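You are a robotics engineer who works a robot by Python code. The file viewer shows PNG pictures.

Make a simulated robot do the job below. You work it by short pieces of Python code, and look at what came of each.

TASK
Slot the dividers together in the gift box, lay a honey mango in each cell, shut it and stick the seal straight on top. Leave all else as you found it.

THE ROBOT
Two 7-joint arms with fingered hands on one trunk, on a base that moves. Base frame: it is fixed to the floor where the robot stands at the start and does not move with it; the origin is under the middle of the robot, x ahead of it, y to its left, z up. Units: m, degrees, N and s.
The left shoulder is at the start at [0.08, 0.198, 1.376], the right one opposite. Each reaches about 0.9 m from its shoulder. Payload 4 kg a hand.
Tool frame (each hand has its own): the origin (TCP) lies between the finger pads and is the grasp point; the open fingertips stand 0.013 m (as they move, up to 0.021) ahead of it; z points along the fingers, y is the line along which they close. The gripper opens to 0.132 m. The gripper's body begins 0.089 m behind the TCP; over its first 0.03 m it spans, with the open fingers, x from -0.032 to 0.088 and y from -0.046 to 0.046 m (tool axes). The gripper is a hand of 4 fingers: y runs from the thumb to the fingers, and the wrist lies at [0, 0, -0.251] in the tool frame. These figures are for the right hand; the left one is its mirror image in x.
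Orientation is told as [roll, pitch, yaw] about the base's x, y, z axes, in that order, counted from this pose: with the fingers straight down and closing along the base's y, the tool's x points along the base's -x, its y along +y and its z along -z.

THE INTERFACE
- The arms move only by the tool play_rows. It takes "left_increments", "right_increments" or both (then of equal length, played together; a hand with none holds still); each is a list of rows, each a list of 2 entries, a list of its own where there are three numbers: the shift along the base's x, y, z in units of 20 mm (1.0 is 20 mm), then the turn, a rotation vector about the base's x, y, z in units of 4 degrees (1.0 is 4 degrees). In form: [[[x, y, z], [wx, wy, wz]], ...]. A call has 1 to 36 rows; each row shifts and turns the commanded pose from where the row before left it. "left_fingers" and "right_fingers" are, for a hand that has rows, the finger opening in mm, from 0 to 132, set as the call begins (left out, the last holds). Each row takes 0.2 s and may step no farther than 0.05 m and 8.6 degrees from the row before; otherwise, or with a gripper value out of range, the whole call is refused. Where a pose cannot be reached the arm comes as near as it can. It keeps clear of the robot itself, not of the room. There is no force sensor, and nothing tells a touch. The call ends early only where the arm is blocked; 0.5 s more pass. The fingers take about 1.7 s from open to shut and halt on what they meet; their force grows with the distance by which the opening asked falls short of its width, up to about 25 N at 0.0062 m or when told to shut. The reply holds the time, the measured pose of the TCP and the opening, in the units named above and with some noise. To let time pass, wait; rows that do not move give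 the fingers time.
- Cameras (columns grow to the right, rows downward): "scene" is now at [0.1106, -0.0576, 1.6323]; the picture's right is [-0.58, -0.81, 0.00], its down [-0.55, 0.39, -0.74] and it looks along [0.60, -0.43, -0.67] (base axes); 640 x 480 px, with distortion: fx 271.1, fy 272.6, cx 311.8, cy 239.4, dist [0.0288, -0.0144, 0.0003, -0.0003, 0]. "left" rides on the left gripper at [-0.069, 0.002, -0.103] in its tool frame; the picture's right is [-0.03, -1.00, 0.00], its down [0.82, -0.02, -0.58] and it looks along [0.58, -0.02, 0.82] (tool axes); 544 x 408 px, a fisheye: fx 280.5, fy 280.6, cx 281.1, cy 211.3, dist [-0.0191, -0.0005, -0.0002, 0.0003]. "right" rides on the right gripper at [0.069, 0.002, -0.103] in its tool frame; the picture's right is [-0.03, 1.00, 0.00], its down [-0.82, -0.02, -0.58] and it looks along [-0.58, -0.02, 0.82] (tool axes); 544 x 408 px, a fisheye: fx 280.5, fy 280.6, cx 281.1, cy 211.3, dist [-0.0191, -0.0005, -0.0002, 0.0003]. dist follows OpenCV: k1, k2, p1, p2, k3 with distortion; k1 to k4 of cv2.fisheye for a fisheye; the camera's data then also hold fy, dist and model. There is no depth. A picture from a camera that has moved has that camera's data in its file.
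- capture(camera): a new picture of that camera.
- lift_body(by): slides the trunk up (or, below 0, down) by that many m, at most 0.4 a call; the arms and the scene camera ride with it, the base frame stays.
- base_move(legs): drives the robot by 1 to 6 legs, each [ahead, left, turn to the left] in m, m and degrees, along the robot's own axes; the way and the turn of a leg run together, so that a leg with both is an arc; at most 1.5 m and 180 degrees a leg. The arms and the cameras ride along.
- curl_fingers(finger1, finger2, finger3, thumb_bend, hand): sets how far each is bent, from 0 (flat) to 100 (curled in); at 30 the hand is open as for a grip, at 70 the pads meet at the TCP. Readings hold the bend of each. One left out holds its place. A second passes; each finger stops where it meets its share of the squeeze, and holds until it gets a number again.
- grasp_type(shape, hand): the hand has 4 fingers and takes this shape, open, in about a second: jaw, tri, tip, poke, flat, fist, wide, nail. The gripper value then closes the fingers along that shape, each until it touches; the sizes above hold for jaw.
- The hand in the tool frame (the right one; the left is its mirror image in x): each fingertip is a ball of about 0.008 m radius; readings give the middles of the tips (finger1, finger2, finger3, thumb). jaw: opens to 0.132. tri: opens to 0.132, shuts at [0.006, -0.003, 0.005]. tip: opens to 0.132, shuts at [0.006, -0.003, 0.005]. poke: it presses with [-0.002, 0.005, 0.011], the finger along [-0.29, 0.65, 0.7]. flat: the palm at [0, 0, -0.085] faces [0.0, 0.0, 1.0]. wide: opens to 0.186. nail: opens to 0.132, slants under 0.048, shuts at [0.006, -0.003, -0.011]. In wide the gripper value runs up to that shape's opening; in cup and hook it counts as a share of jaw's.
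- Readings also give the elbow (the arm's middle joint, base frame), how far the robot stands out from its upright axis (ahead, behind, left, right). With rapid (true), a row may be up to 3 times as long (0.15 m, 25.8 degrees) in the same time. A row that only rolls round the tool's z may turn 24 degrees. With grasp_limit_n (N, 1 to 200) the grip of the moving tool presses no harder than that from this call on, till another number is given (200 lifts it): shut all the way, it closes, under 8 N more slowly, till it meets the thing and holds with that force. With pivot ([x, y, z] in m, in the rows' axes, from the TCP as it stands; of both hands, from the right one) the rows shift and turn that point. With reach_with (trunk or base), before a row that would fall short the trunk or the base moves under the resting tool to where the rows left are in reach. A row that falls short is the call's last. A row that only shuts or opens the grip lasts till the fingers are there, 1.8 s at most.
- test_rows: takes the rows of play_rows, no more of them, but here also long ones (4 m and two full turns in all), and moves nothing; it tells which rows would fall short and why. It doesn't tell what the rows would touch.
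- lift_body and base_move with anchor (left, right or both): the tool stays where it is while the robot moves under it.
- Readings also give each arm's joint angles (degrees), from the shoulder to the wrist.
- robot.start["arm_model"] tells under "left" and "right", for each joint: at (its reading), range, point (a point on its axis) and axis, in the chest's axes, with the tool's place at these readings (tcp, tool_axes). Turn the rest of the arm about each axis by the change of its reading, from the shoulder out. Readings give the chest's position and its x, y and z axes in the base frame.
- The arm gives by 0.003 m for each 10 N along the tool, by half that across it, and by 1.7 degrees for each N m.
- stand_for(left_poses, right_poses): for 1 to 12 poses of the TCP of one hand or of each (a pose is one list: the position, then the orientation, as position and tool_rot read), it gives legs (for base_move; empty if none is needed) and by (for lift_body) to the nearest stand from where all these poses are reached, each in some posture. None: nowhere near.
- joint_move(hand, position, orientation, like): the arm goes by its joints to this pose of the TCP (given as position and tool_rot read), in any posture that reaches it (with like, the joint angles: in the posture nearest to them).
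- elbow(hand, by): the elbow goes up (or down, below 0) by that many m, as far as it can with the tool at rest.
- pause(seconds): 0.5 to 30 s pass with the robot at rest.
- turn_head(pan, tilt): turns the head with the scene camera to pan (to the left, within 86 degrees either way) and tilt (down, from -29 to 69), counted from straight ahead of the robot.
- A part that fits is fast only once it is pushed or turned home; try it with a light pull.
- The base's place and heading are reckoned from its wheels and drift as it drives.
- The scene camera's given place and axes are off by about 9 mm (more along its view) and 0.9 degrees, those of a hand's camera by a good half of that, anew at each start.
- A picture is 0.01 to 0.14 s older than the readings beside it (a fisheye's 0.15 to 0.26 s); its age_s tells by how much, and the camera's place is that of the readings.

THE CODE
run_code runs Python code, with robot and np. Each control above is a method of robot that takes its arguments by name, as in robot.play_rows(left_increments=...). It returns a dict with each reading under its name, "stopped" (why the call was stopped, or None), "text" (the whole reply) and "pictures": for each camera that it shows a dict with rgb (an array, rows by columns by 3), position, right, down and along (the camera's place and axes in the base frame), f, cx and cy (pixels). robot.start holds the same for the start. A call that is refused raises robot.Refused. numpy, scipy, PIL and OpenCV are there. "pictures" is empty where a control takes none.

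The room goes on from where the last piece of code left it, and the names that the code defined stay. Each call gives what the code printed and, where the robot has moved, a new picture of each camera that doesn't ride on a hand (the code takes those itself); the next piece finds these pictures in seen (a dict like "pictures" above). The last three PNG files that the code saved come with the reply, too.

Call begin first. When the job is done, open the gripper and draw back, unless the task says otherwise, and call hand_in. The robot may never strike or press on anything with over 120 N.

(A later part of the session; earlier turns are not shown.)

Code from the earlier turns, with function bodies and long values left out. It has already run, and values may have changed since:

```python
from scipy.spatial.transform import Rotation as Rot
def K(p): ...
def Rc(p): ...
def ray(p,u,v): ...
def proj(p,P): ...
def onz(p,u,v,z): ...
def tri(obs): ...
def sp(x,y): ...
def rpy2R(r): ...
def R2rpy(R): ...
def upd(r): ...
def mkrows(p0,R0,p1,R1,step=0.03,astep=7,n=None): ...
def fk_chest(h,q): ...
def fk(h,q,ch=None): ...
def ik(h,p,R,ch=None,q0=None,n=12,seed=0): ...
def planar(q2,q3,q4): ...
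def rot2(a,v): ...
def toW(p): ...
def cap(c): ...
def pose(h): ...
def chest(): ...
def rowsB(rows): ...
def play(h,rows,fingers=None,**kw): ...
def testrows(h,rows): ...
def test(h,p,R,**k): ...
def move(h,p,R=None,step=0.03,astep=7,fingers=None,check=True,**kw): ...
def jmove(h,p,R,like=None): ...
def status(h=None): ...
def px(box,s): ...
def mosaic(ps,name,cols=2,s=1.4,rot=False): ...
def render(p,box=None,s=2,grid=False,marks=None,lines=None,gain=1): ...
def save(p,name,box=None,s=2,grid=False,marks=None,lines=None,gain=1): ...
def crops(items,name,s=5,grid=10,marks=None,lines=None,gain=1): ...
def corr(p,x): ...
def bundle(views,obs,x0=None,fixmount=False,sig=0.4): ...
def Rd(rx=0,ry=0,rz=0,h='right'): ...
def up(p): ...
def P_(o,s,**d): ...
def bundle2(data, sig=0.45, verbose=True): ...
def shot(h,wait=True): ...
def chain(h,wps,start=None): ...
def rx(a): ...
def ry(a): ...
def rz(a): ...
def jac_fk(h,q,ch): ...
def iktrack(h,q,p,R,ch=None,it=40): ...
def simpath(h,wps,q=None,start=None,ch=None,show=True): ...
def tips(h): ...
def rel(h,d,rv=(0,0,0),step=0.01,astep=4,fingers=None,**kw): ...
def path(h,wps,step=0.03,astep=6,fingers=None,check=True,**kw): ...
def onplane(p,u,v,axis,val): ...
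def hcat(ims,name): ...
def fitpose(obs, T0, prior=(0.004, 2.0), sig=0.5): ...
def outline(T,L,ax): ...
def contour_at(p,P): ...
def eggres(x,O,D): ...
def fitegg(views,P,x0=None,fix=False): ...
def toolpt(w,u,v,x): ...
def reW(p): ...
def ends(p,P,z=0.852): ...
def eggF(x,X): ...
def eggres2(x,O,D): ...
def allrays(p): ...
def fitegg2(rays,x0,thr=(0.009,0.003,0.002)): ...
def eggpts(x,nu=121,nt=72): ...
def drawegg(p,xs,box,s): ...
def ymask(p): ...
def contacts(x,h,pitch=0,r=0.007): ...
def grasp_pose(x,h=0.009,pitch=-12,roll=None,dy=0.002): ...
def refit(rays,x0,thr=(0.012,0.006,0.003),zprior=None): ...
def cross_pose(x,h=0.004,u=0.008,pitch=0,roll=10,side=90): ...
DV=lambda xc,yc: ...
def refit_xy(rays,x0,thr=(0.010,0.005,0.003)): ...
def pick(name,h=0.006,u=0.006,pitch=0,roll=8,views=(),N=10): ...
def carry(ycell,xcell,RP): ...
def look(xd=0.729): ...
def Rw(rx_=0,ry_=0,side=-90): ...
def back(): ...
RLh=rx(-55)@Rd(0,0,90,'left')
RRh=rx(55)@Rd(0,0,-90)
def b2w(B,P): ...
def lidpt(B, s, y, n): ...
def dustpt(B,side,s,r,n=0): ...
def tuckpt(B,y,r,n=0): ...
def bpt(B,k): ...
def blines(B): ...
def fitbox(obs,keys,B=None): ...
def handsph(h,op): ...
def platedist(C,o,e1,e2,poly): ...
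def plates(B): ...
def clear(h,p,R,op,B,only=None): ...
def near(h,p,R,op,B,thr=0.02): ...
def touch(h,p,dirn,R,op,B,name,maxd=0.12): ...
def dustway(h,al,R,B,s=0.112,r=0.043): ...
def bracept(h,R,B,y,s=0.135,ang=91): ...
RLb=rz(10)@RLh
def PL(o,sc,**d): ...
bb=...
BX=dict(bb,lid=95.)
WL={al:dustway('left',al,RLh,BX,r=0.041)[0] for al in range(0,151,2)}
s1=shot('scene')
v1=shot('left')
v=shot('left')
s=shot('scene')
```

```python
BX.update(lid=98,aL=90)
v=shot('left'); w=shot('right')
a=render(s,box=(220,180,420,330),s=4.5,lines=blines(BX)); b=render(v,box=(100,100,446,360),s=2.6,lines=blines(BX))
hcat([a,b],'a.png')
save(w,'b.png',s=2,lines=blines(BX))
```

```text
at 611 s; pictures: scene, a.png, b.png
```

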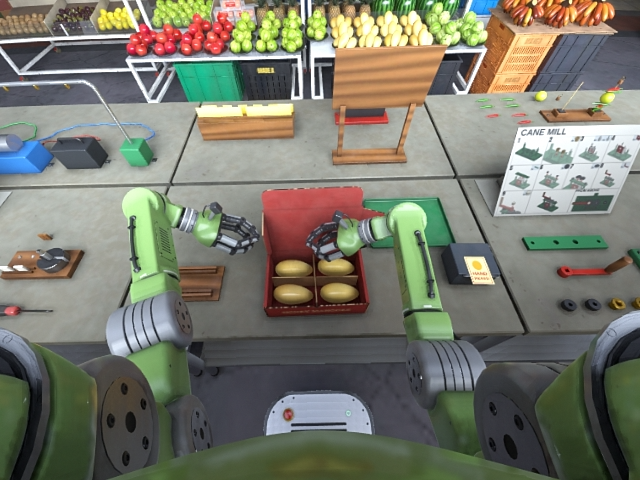

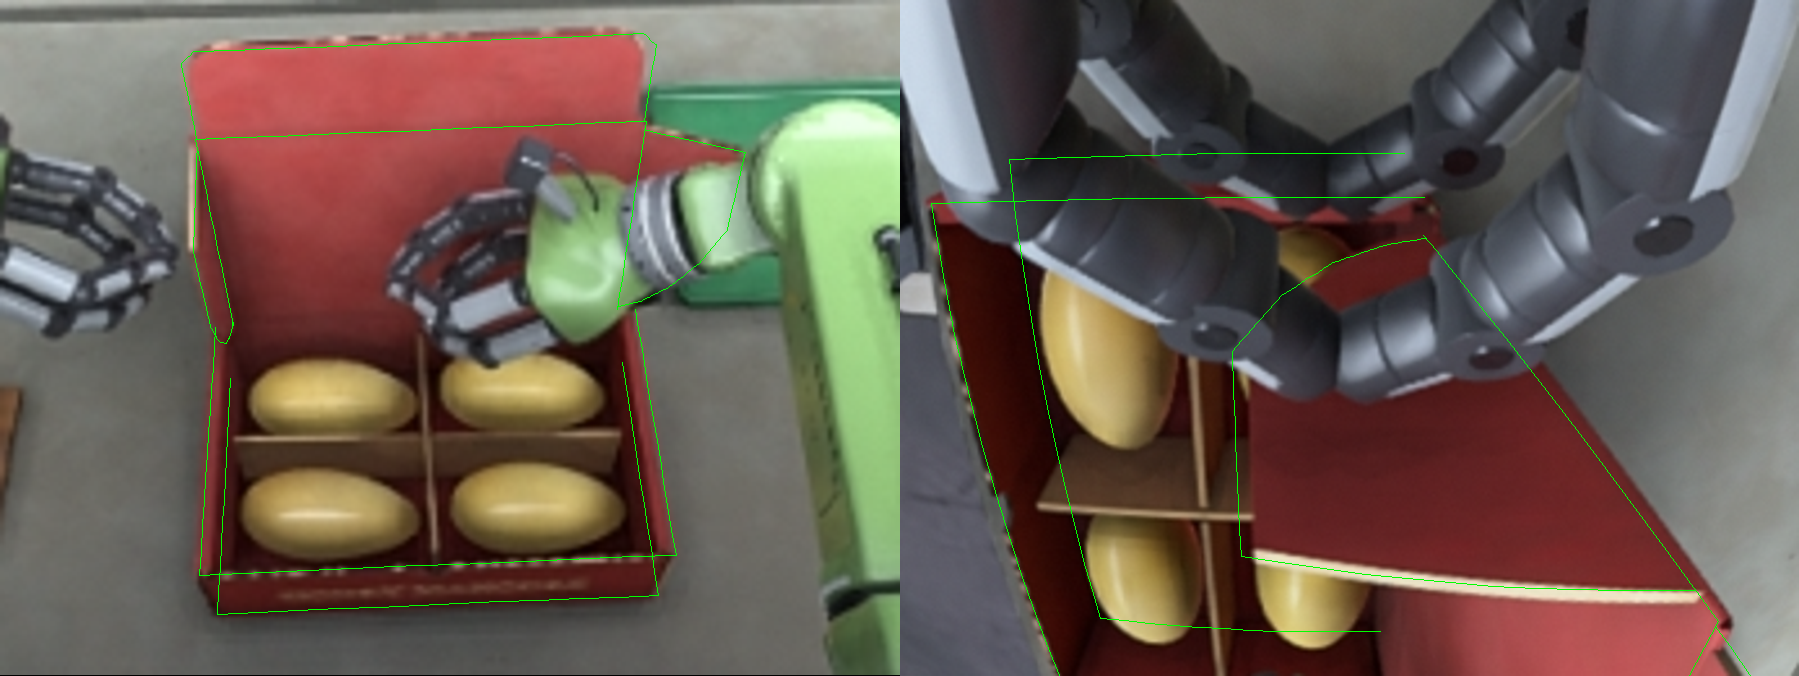

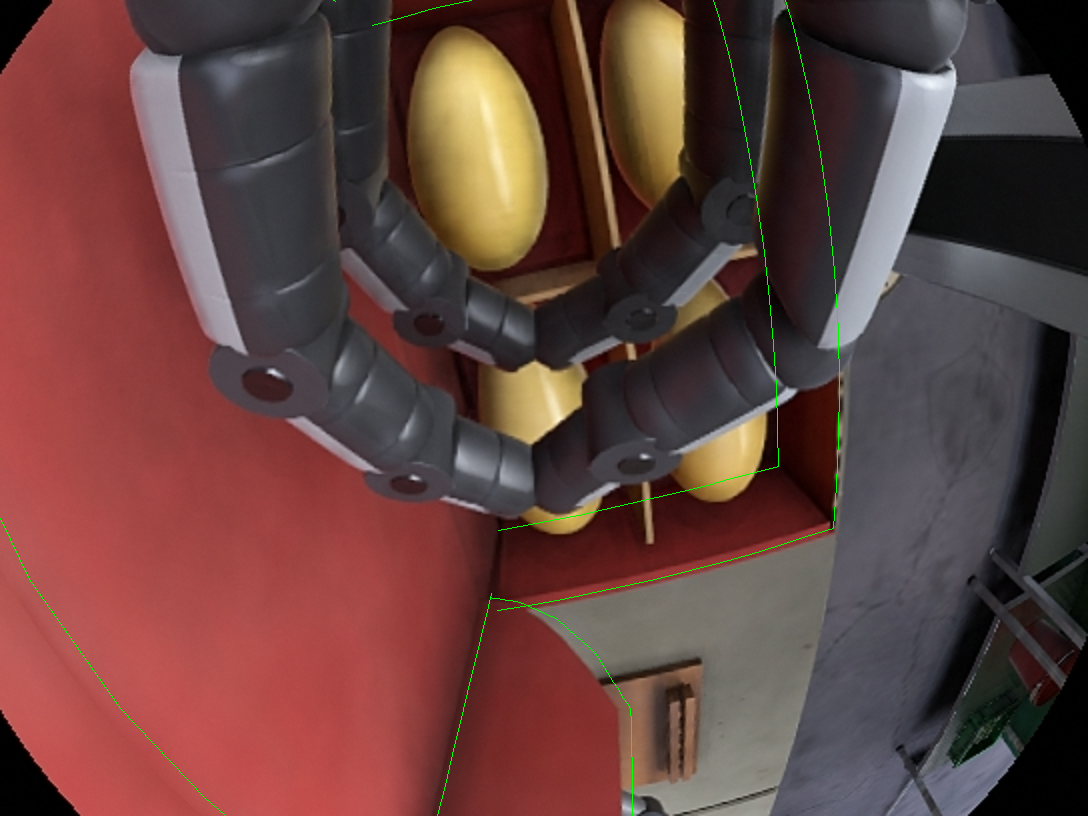

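```python
obs=[(s,P_((220,180),4.5,fL1=(193,249),fL0=(193,147),tFL=(197,574),tFR=(676,555),bFL=(218,614),bFR=(658,595),fR1=(745,150))),
     (v,PL((100,100),2.6,fL1=(1254,556),fL0=(1700,597),tFL=(930,204))),
     (w,P_((0,0),2,tFL=(837,530)))]
BX=fitbox(obs,['x','y','yaw','lid','aL','aR'],BX)
for al in (0,20,40,60,80,100,120,134):
    print(al,dustway('right',al,RRh,dict(BX,lid=93),r=0.041))
print(bracept('left',RLb,BX,-0.06,s=0.095,ang=92))
```

```text
{'x': 0.8209, 'y': 0.0009, 'yaw': 1.0862, 'lid': 98.3169, 'aL': 89.4305, 'aR': -1.97, 'aT': 0.0} res [-0.  -0.1  1.  -0.3  0.5  0.3  0.   0.3 -0.1  0.1  0.1  0.3 -0.5  0.2 -0.1  0.  -0.1 -0.3 -0.  -0.4 -1.9 -1.3]
0 (array([ 0.88  , -0.174 ,  1.0042]), {'dR': -0.001})
20 (array([ 0.8529, -0.1854,  1.0057]), {'dR': -0.0})
40 (array([ 0.8285, -0.186 ,  1.0069]), {'dR': -0.0})
60 (array([ 0.8082, -0.1783,  1.008 ]), {'dR': -0.0})
80 (array([ 0.794 , -0.1664,  1.0087]), {'lid': 0.02, 'dR': -0.0})
100 (array([ 0.7852, -0.1513,  1.0092]), {'lid': 0.015, 'dR': -0.001})
120 (array([ 0.7814, -0.1361,  1.0094]), {'lid': 0.011, 'dR': -0.001})
134 (array([ 0.7796, -0.1273,  1.0094]), {'lid': 0.009, 'dR': -0.0})
(array([ 0.7824, -0.0599,  0.9914]), {'lid': -0.001, 'tuck': 0.01})
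at 611 s; pictures: none, as the robot has not moved
```

```python
def chk(h,wps,op=0,B=None,n=10,thr=0.015):
    B=B or BX
    p0,R0=pose(h);out=[]
    for p,R in wps:
        m={}
        for t in np.linspace(0,1,n):
            Rt=Rot.from_rotvec(t*Rot.from_matrix(R@R0.T).as_rotvec()).as_matrix()@R0
            for k,d in clear(h,p0+(np.array(p)-p0)*t,Rt,op,B).items(): m[k]=min(m.get(k,9),d)
        out.append({k:round(d,3) for k,d in m.items() if d<thr});p0,R0=np.array(p,float),R
    return out
try: Rot
except NameError:
    from scipy.spatial.transform import Rotation as Rot
wr=[((0.76,-0.10,1.005),RRh),((0.77,-0.245,1.005),RRh),((0.885,-0.245,1.005),RRh),((0.905,-0.185,1.005),RRh)]
print(chk('right',wr)); print(testrows('right',chain('right',wr)))
wl=[((0.775,0.19,1.06),RLh),((0.77,0.16,1.09),RLh),((0.77,0.06,1.085),RLh),((0.77,0.0,1.03),RLh),((0.77,-0.06,0.993),RLb)]
print(chk('left',wl)); print(testrows('left',chain('left',wl)))
```

```text
[{}, {}, {}, {'dR': 0.011}]
every row is in reach
[{'dL': 0.014}, {}, {'dL': 0.014}, {}, {}]
every row is in reach
at 611 s; pictures: scene
```

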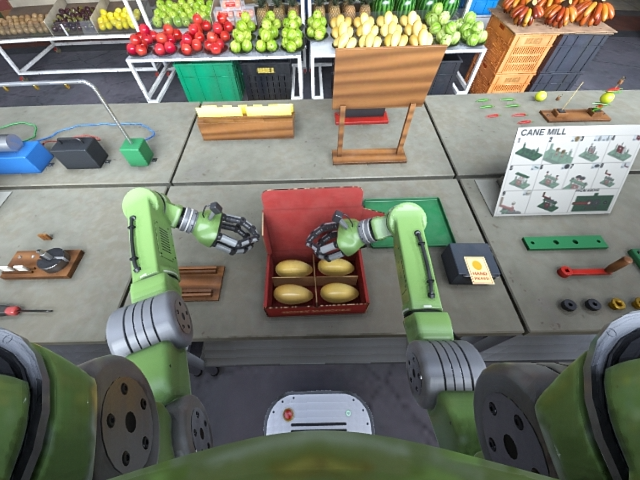

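```python
r=path('right',wr,step=0.02); status('right')
r=path('left',wl,step=0.015); status('left')
s=shot('scene'); w=shot('right')
a=render(s,box=(220,160,460,330),s=3.75,lines=blines(BX)); b=render(w,s=1.6,lines=blines(BX))
hcat([a,b],'a.png')
```

```text
right [ 0.9077 -0.1845  1.0042] [ -0.6  55.1 -90.5] w 0.0 q [19.4, 43.8, 30.2, 10.3, 98.4, -128.5, 30.0] t 615.9
left [ 0.7701 -0.0599  0.9919] [ -0.  -54.9 -80.1] w 0.0 q [-8.4, -28.7, 83.6, 42.7, 80.9, -95.2, 45.5] t 621.9
at 623 s; pictures: scene, a.png
```

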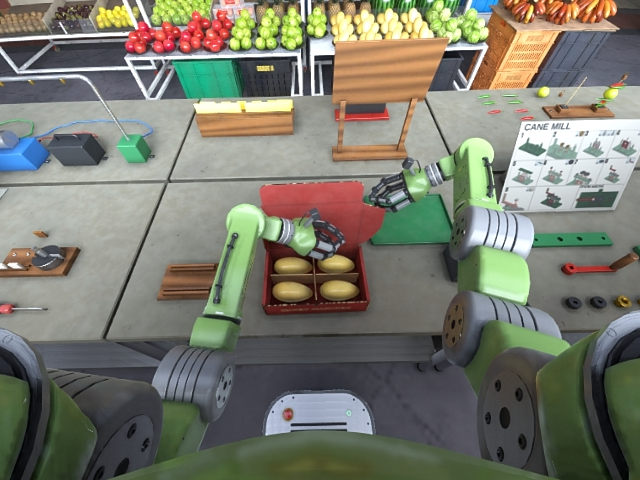

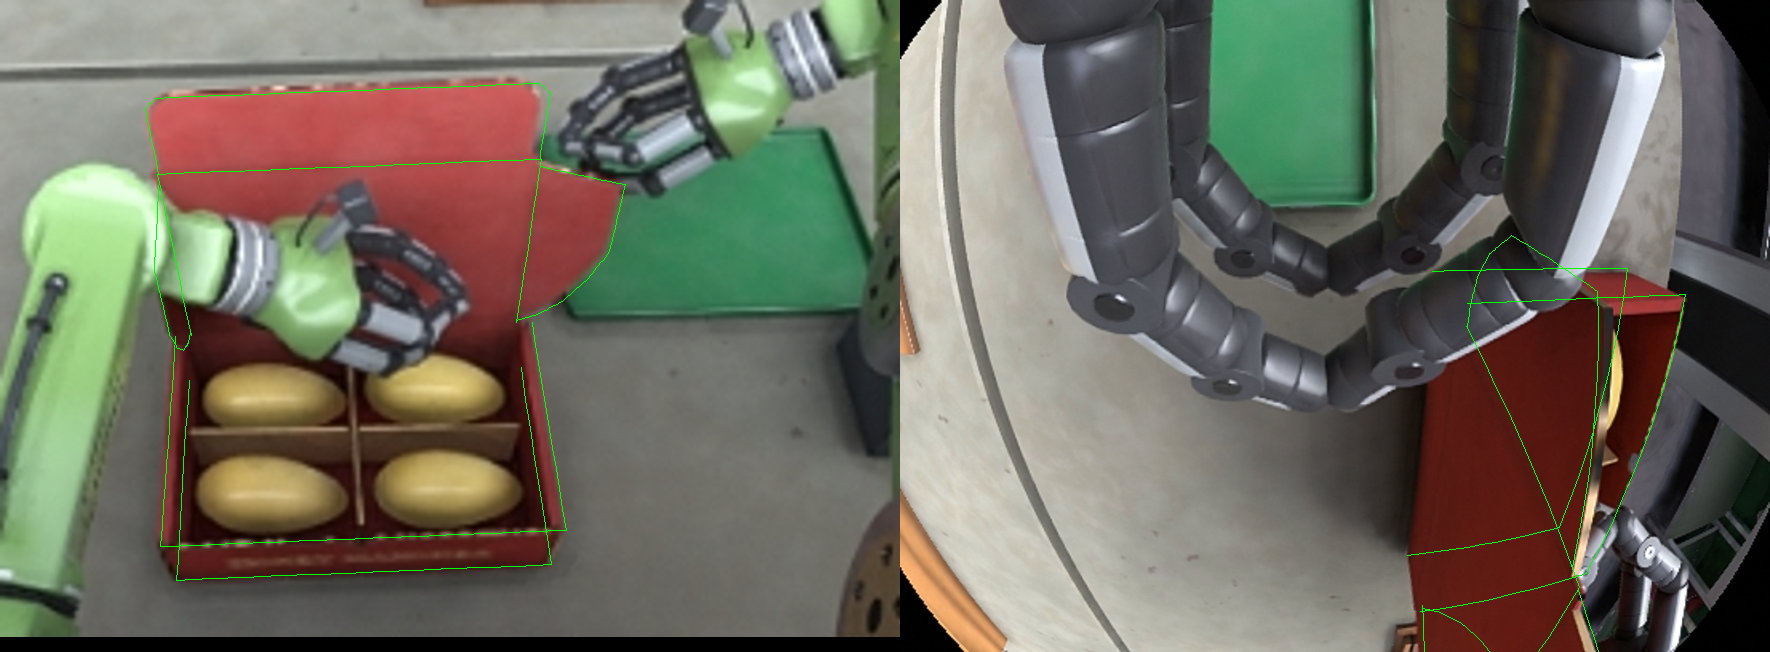

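```python
save(w,'a.png',box=(300,130,544,408),s=4,gain=1.6)
```

```text
at 623 s; pictures: a.png
```

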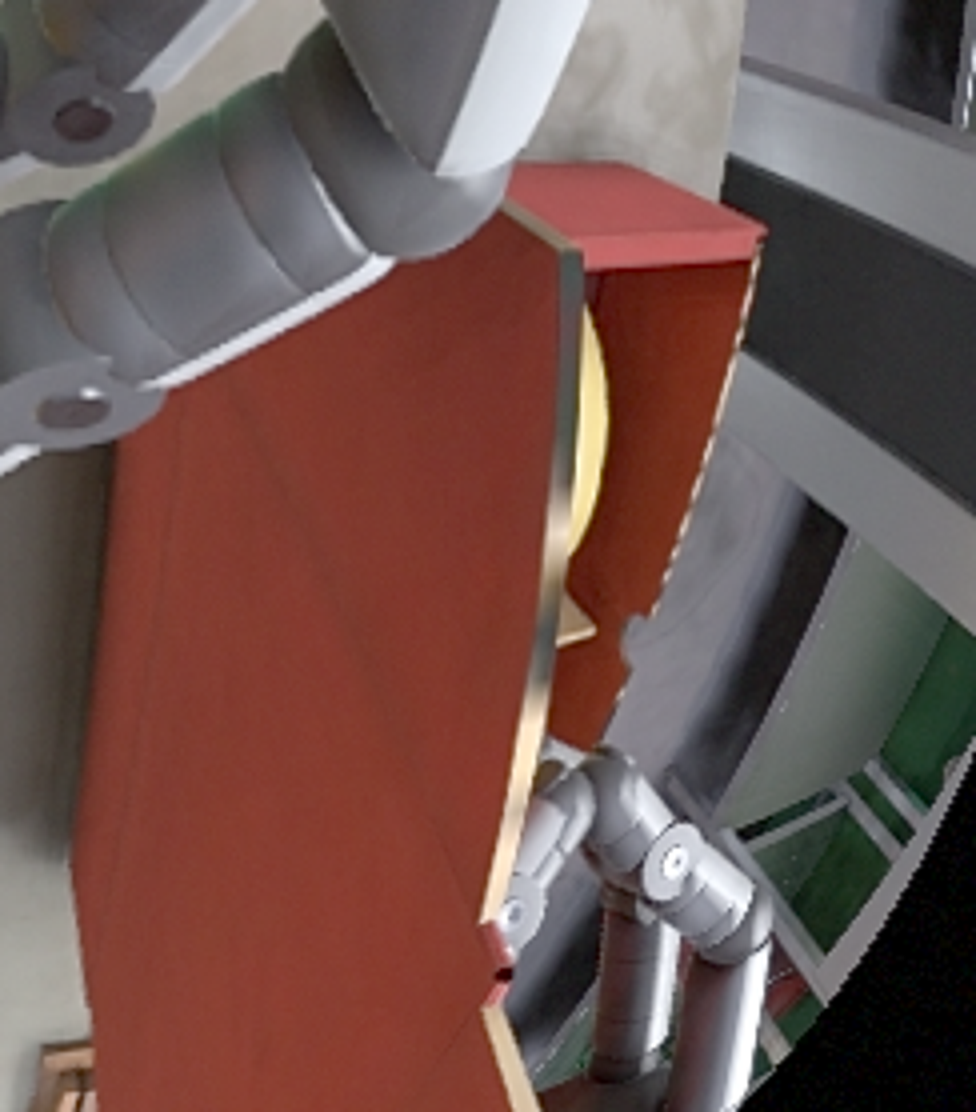

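```python
pb=bracept('left',RLb,BX,-0.06,s=0.095,ang=93)[0]; print(pb)
move('left',pb,RLb,step=0.008)
B93=dict(BX,lid=92)
WR={al:dustway('right',al,RRh,B93,r=0.042)[0] for al in range(0,141,10)}
def handhand():
    pl,Rl=pose('left');pr,Rr=pose('right')
    return hh(pl,Rl,pr,Rr)
def hh(pl,Rl,pr,Rr,ol=0,orr=0):
    A=handsph('left',ol);Bs=handsph('right',orr)
    Ca=A[:,:3]@Rl.T+pl;Cb=Bs[:,:3]@Rr.T+pr
    return float((np.linalg.norm(Ca[:,None]-Cb[None],axis=2)-A[:,3][:,None]-Bs[:,3][None]).min())
for al in (80,90,100,110,120,130): 
    print(al,WR[al].round(4),round(hh(pb,RLb,WR[al],RRh),3),near('left',pb,RLb,0,dict(B93,aR=al)))
r=path('right',[(WR[al],RRh) for al in range(0,101,10)],step=0.005); status('right')
s=shot('scene'); w=shot('right')
Bn=dict(B93,aR=100)
a=render(s,box=(220,160,460,330),s=3.75,lines=blines(Bn)); b=render(w,s=1.6,lines=blines(Bn))
hcat([a,b],'a.png')
```

```text
[ 0.7841 -0.0598  0.9921]
80 [ 0.791  -0.1666  1.0082] 0.063 {'lid': -0.002, 'tuck': 0.008}
90 [ 0.7859 -0.1588  1.0084] 0.055 {'lid': -0.002, 'tuck': 0.008}
100 [ 0.7822 -0.1512  1.0085] 0.048 {'lid': -0.002, 'tuck': 0.008}
110 [ 0.7796 -0.1441  1.0086] 0.041 {'lid': -0.002, 'tuck': 0.008}
120 [ 0.7781 -0.1365  1.0087] 0.034 {'lid': -0.002, 'dR': 0.019, 'tuck': 0.008}
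130 [ 0.7771 -0.1294  1.0087] 0.027 {'lid': -0.002, 'dR': 0.009, 'tuck': 0.008}
right [ 0.782  -0.1515  1.0106] [  0.3  55.1 -90. ] w 0.0 q [20.7, -7.2, 80.1, 21.1, 108.0, -139.7, 44.7] t 631.0
at 632 s; pictures: scene, a.png
```

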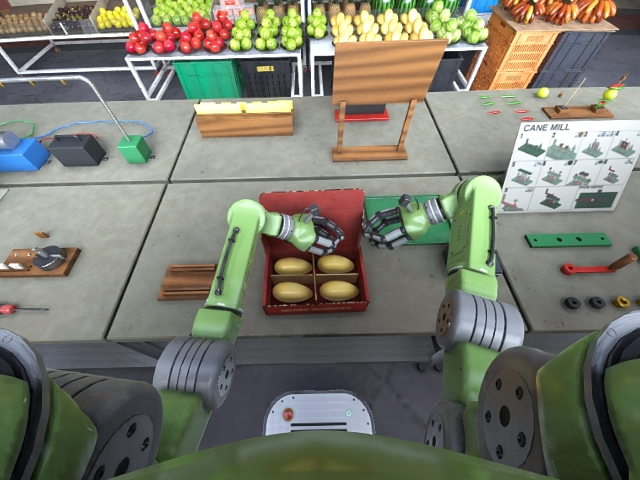

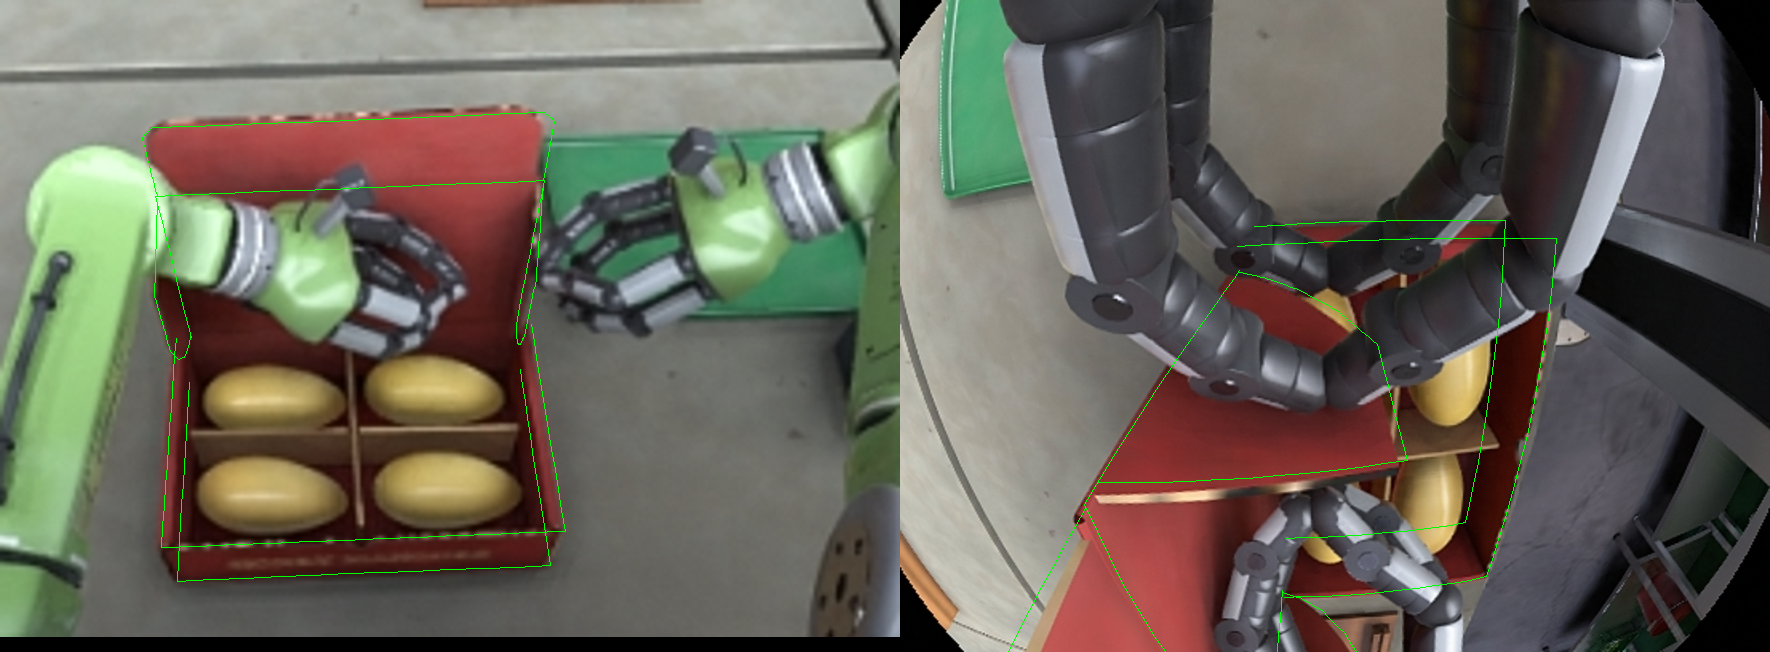

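```python
move('left',pb+[-0.002,0.045,0],RLb,step=0.01)
B93=dict(BX,lid=94)
def wR(al): return dustway('right',al,RRh,B93,r=0.041)[0]
path('right',[(wR(al),RRh) for al in (105,112,119,126)],step=0.004)
w0=shot('right')
path('right',[(wR(al),RRh) for al in (110,95,80)]+[(wR(80)+[0,-0.012,0],RRh)],step=0.006)
s=shot('scene'); w=shot('right')
a=render(s,box=(220,180,420,330),s=4.5); b=render(w,box=(100,100,446,360),s=2.6)
hcat([a,b],'a.png')
save(w0,'b.png',box=(100,100,446,400),s=2.6)
```

```text
at 640 s; pictures: scene, a.png, b.png
```

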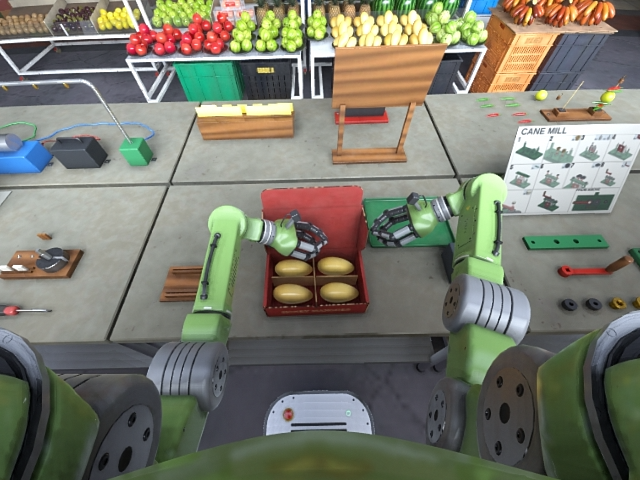

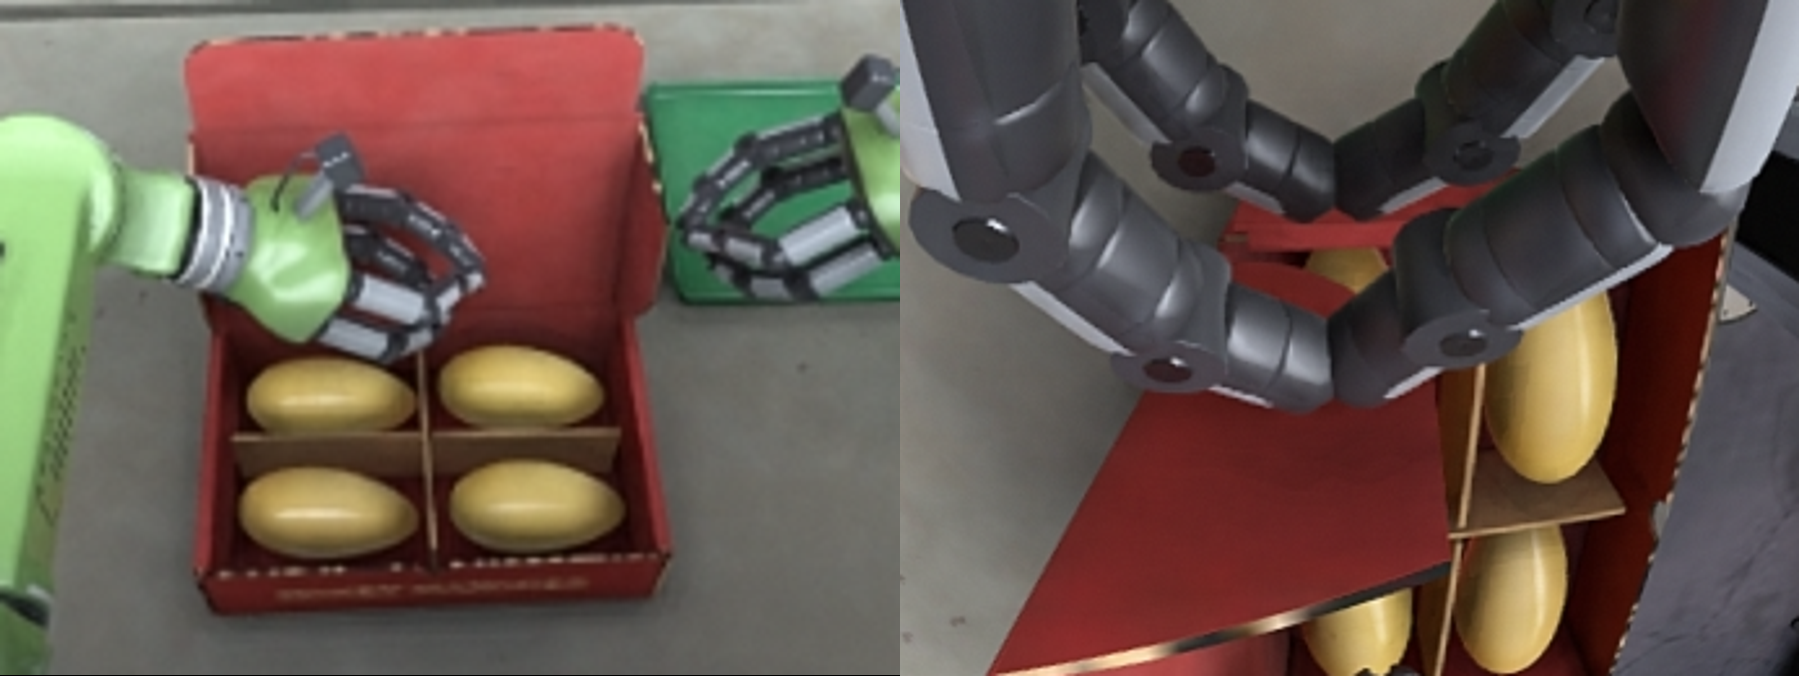

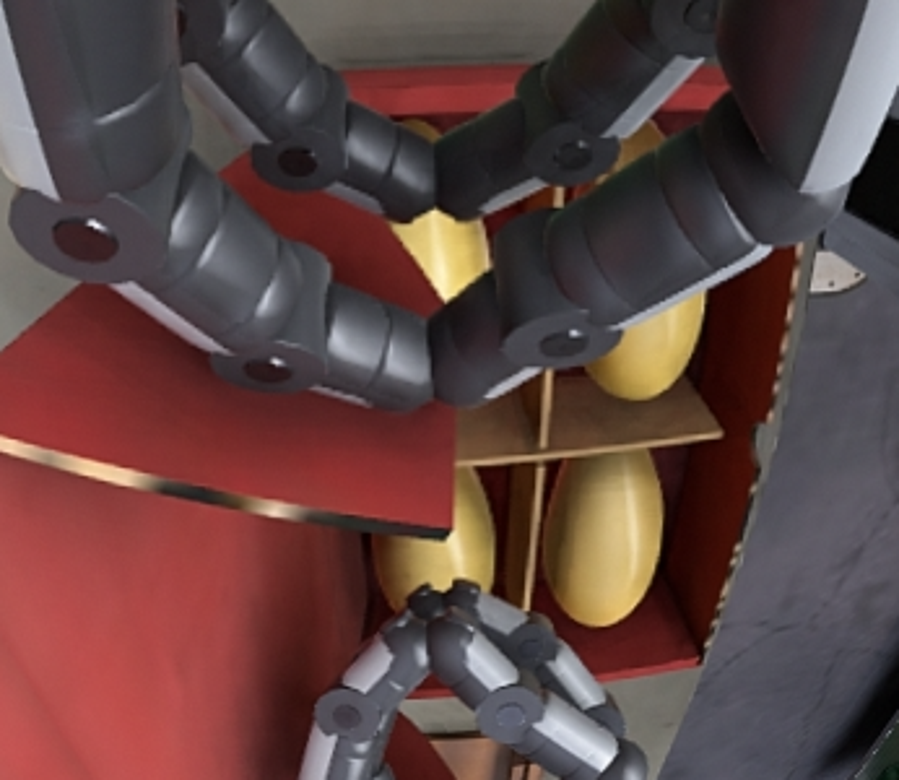

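```python
Bh=fitbox([(w0,P_((100,100),2.6,fR1=(449,534),tFL=(703,662)))],['lid','aR'],dict(BX,aR=125))
Bn=fitbox([(s,P_((220,180),4.5,fR1=(667,232),fR0=(643,127),tFL=(197,574),tFR=(673,555),bFL=(216,614),bFR=(657,595))),(w,PL((100,100),2.6,fR1=(1449,565)))],['x','y','yaw','lid','aR'],dict(BX,aR=85))
a=render(s,box=(220,180,420,330),s=4.5,lines=blines(Bn)); b=render(w,box=(100,130,446,408),s=2.6,lines=blines(Bn))
hcat([a,b],'a.png')
```

```text
{'x': 0.8209, 'y': 0.0009, 'yaw': 1.0862, 'lid': 94.5009, 'aL': 89.4305, 'aR': 122.8543, 'aT': 0.0} res [-0.  -0.  -0.4  0.4]
{'x': 0.821, 'y': 0.0018, 'yaw': 1.2375, 'lid': 98.3561, 'aL': 89.4305, 'aR': 83.5209, 'aT': 0.0} res [ 0.2 -1.4 -0.  -0.5 -0.2  0.1  0.4 -0.2 -0.3 -0.1 -0.  -0.2  0.2  0.1]
at 640 s; pictures: a.png
```

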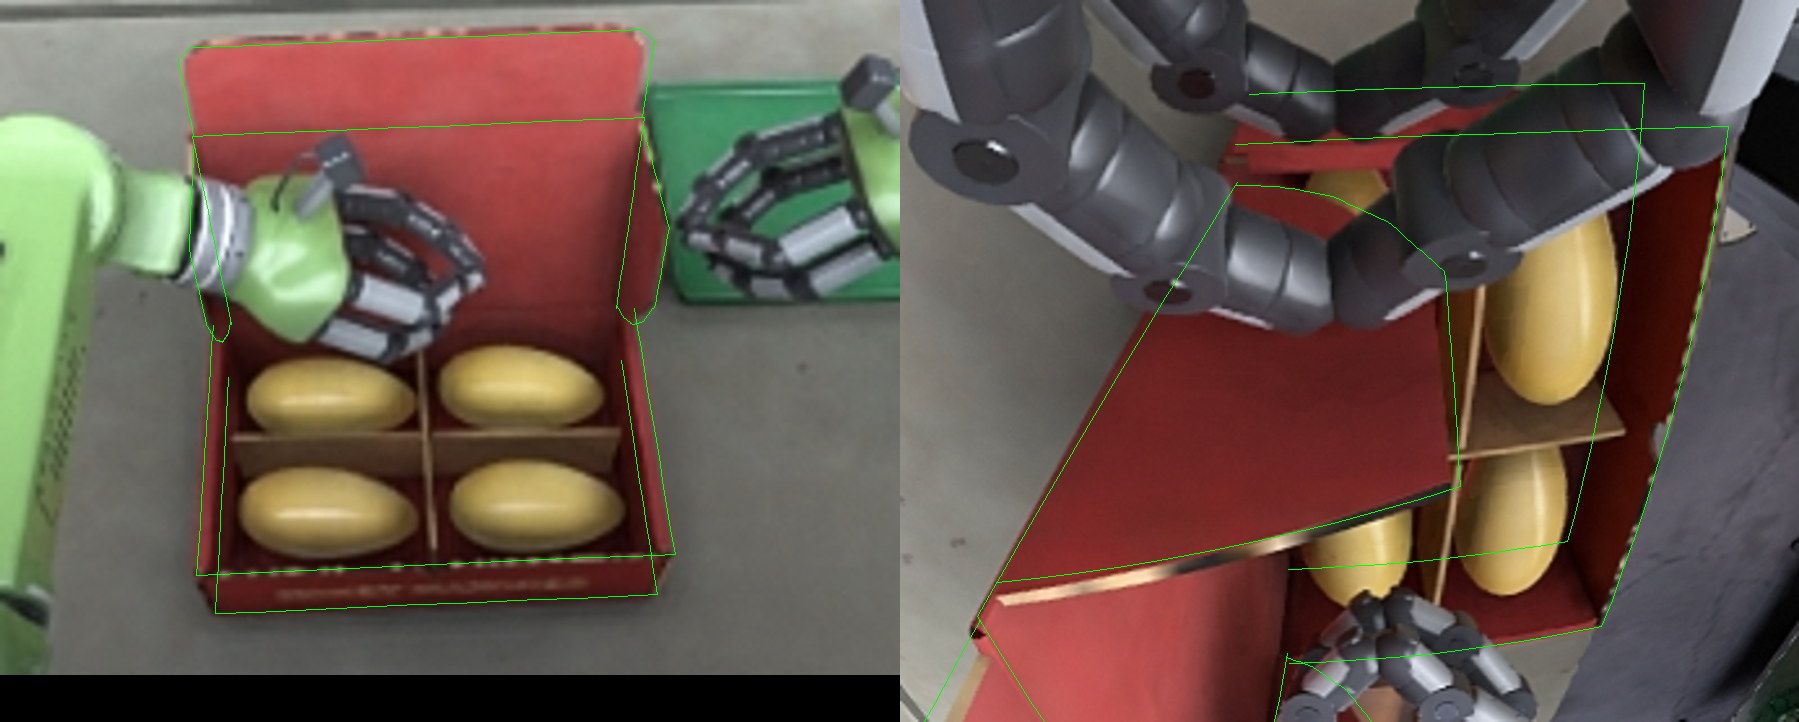

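```python
BX=Bn
path('right',[(wR(al),RRh) for al in (85,100,112,122,128,134.5)],step=0.004)
w0=shot('right')
path('right',[(wR(al),RRh) for al in (120,105,90,80)]+[(wR(80)+[0,-0.010,0],RRh)],step=0.006)
s=shot('scene'); w=shot('right')
Bn=dict(BX,aR=90)
a=render(s,box=(220,180,420,330),s=4.5); b=render(w,box=(100,130,446,408),s=2.6)
hcat([a,b],'a.png')
a=render(s,box=(220,180,420,330),s=4.5,lines=blines(Bn)); b=render(w,box=(100,130,446,408),s=2.6,lines=blines(Bn))
hcat([a,b],'b.png')
```

```text
at 648 s; pictures: scene, a.png, b.png
```

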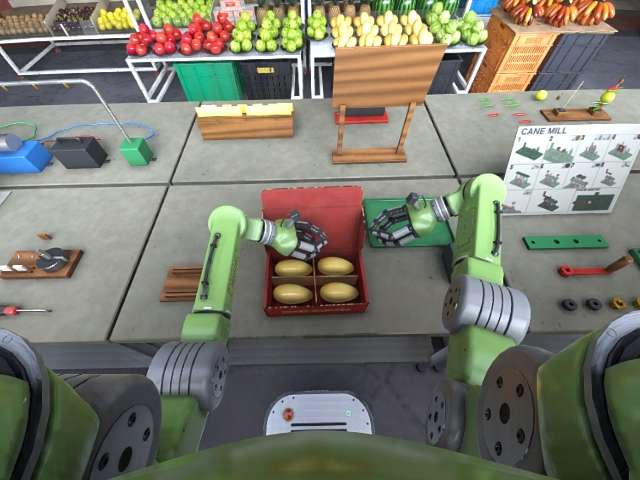

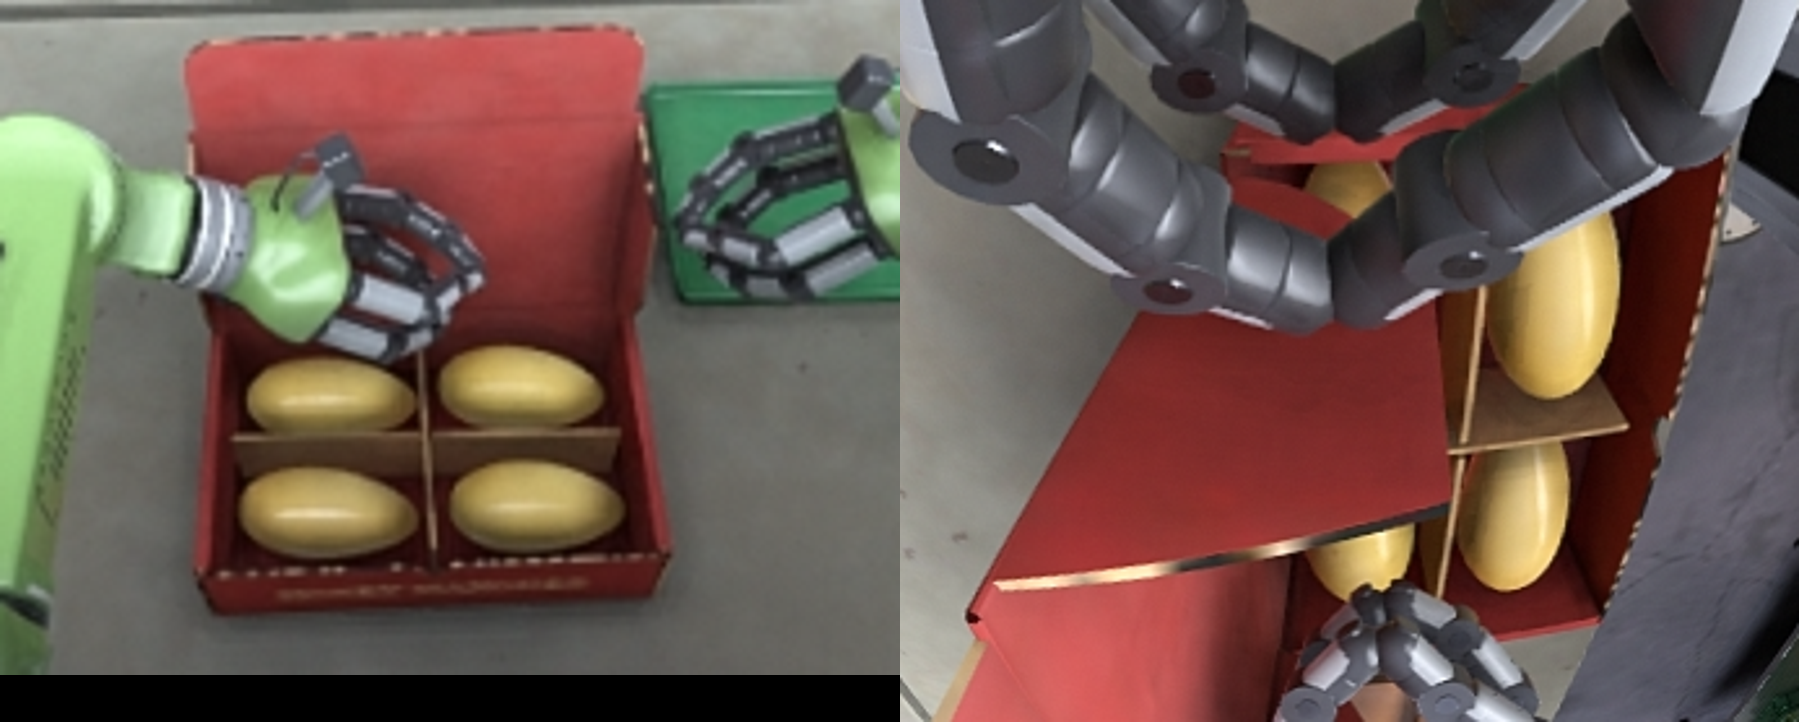

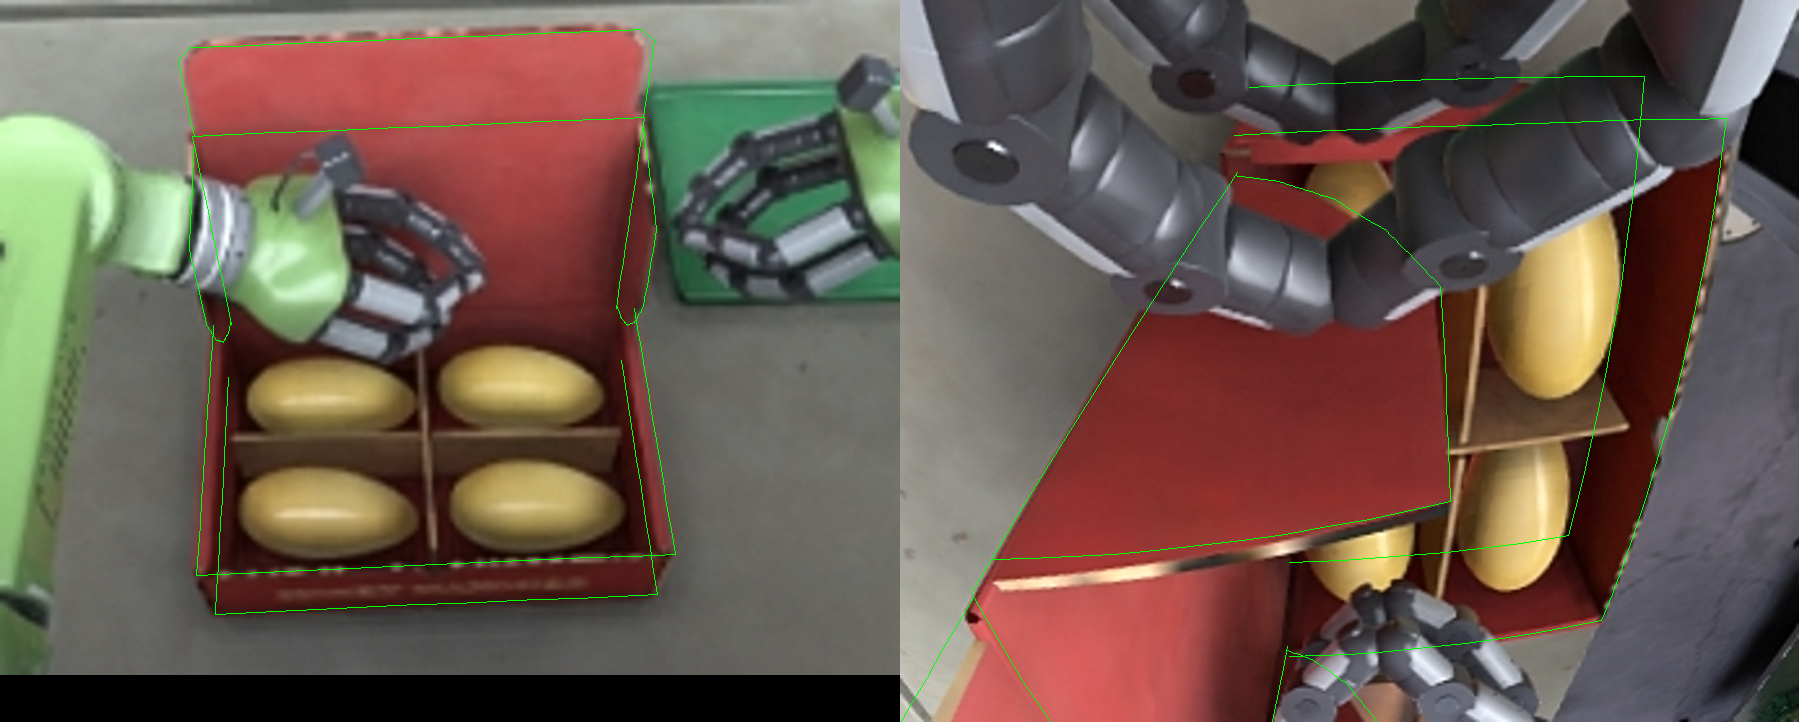

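```python
BX['aR']=88.6
rel('right',(0,-0.03,0.0),step=0.01)
r=upd(robot.base_move(legs=[[-0.10,0,0]])); print(r['stopped'])
status('left');status('right');print(chest())
```

```text
None
left [ 0.6779 -0.015   0.9916] [ -0.1 -55.3 -80.3] w 0.0 q [-1.5, -26.3, 83.6, 36.0, 84.9, -99.3, 39.8] t 650.4
right [ 0.6952 -0.2078  1.0117] [  0.2  54.9 -89.8] w 0.0 q [25.9, 6.3, 71.6, 10.9, 107.9, -143.1, 39.5] t 650.4
(array([0.171 , 0.0015, 1.3646]), array([[ 1.    ,  0.0035, -0.0002],
       [-0.0035,  1.    , -0.0006],
       [ 0.0002,  0.0006,  1.    ]]))
at 650 s; pictures: scene
```

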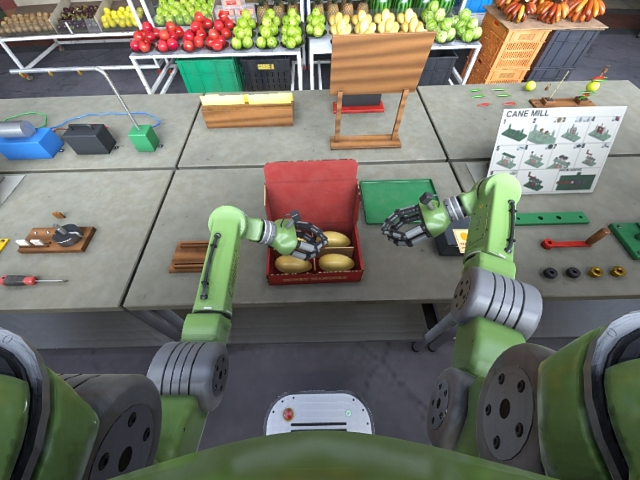

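```python
def tuckway(h,al,R,B,y,r=0.045):
    b=dict(B,aT=al);p=tuckpt(b,y,r);n=tuckpt(b,y,r,1)-p
    P=touch(h,p,n,R,0,b,'tuck',0.08);return P,near(h,P,R,0,b)
B96=dict(BX,lid=95)
for a in (35,50,60):
  for t in (65,75):
    R=rz(a)@rx(-t)@Rd(0,0,90,'left')
    p,nn=bracept('left',R,BX,0.0,s=0.095,ang=96)
    cl={al:round(clear('left',p,R,0,dict(B96,aT=al))['tuck'],3) for al in (80,100,115)}
    q,e,m=simpath('left',[(p,R)],show=False)
    print(a,t,p.round(3),nn,cl,q.round(0),round(e,4),round(m))
for b in (10,25,40):
  for t in (55,70):
    R=rz(-b)@rx(t)@Rd(0,0,-90)
    W_=[tuckway('right',al,R,B96,-0.04) for al in (0,30,60,90,105)]
    print(b,t,[w_[0].round(3).tolist() for w_ in W_],W_[0][1],W_[-1][1])
    q,e,m=simpath('right',[((0.75,-0.2,1.13),R),((0.87,-0.2,1.13),R)]+[(w_[0],R) for w_ in W_],show=False);print('   ',q.round(0),round(e,4),round(m))
```

```text
35 65 [0.803 0.001 0.992] {'lid': -0.001, 'dL': 0.004} {80: -0.006, 100: -0.015, 115: -0.012} [ -1. -12.  63.  41.  77. -69.  39.] 0.0 23
35 75 [0.805 0.001 0.992] {'lid': -0.001, 'dL': -0.0} {80: -0.002, 100: -0.001, 115: -0.008} [  0. -11.  58.  40.  92. -65.  24.] 0.0 25
50 65 [0.806 0.002 0.992] {'lid': -0.0} {80: 0.002, 100: -0.004, 115: -0.008} [ -8. -23.  68.  48.  59. -49.  50.] 0.0 21
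50 75 [0.809 0.002 0.992] {'lid': -0.001} {80: 0.009, 100: 0.011, 115: 0.001} [ -6. -21.  59.  51.  76. -42.  31.] 0.0 22
60 65 [0.809 0.002 0.992] {'lid': -0.0} {80: 0.006, 100: 0.003, 115: -0.005} [-13. -26.  68.  52.  38. -39.  68.] 0.0 20
60 75 [0.812 0.002 0.991] {'lid': -0.0} {80: 0.013, 100: 0.017, 115: 0.006} [-12. -26.  63.  51.  58. -25.  42.] 0.0 21
10 55 [[0.898, -0.037, 1.107], [0.86, -0.037, 1.128], [0.82, -0.038, 1.121], [0.794, -0.039, 1.098], [0.788, -0.039, 1.086]] {'tuck': -0.0} {'lid': 0.019, 'tuck': -0.001}
    [   5.   19.   36.   59.   99. -124.   66.] 0.0 18
10 70 [[0.908, -0.036, 1.106], [0.866, -0.037, 1.131], [0.822, -0.038, 1.124], [0.795, -0.039, 1.099], [0.788, -0.039, 1.087]] {'tuck': -0.0} {'lid': 0.015, 'tuck': -0.001}
    [   9.   20.   26.   61.  109. -116.   56.] 0.0001 17
25 55 [[0.918, -0.036, 1.105], [0.864, -0.037, 1.13], [0.82, -0.038, 1.122], [0.794, -0.039, 1.098], [0.788, -0.039, 1.086]] {'tuck': -0.0} {'tuck': -0.0}
    [   4.    2.   52.   62.   85. -108.   68.] 0.0 18
25 70 [[0.921, -0.036, 1.105], [0.872, -0.037, 1.133], [0.822, -0.038, 1.125], [0.795, -0.039, 1.099], [0.788, -0.039, 1.087]] {'tuck': -0.01} {'tuck': -0.001}
    [  7.  -2.  49.  61.  95. -97.  53.] 0.0 22
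40 55 [[0.921, -0.036, 1.105], [0.866, -0.037, 1.131], [0.82, -0.038, 1.122], [0.794, -0.039, 1.098], [0.788, -0.039, 1.086]] {'tuck': -0.003} {'tuck': -0.0}
    [  0. -10.  58.  70.  68. -95.  75.] 0.0 16
40 70 [[0.921, -0.036, 1.105], [0.877, -0.037, 1.136], [0.822, -0.038, 1.125], [0.795, -0.039, 1.099], [0.788, -0.039, 1.087]] {'tuck': -0.012} {'tuck': -0.001}
    [  3. -17.  58.  69.  78. -78.  56.] 0.0 18
at 650 s; pictures: none, as the robot has not moved
```

```python
RLt=rz(55)@rx(-75)@Rd(0,0,90,'left'); RRt=rz(-12)@RRh
wl=[((0.70,0.0,0.995),RLt),((0.765,0.0,0.988),RLt)]
print(chk('left',wl))
path('left',wl,step=0.02,astep=5); status('left')
wr=[((0.72,-0.21,1.10),RRt),((0.80,-0.20,1.115),RRt)]
print(chk('right',wr))
path('right',wr,step=0.02); status('right')
s=shot('scene'); v=shot('left'); w=shot('right')
a=render(s,box=(220,150,420,300),s=4.5,lines=blines(BX)); b=render(w,s=1.65,lines=blines(BX))
hcat([a,b],'a.png')
a=render(s,box=(220,150,420,300),s=4.5); b=render(w,s=1.65)
hcat([a,b],'b.png')
save(v,'c.png',s=2,lines=blines(BX))
```

```text
[{}, {}]
left [ 0.7698 -0.001   0.9859] [ -0.6 -75.1 -34.4] w 0.0 q [-10.7, -37.9, 71.9, 51.3, 72.8, -29.9, 28.4] t 653.8
[{}, {}]
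right [ 0.8003 -0.2025  1.1148] [   0.    55.2 -102.1] w 0.0 q [22.2, 23.8, 64.1, 13.9, 105.8, -133.1, 52.9] t 656.3
at 658 s; pictures: scene, a.png, b.png, c.png
```

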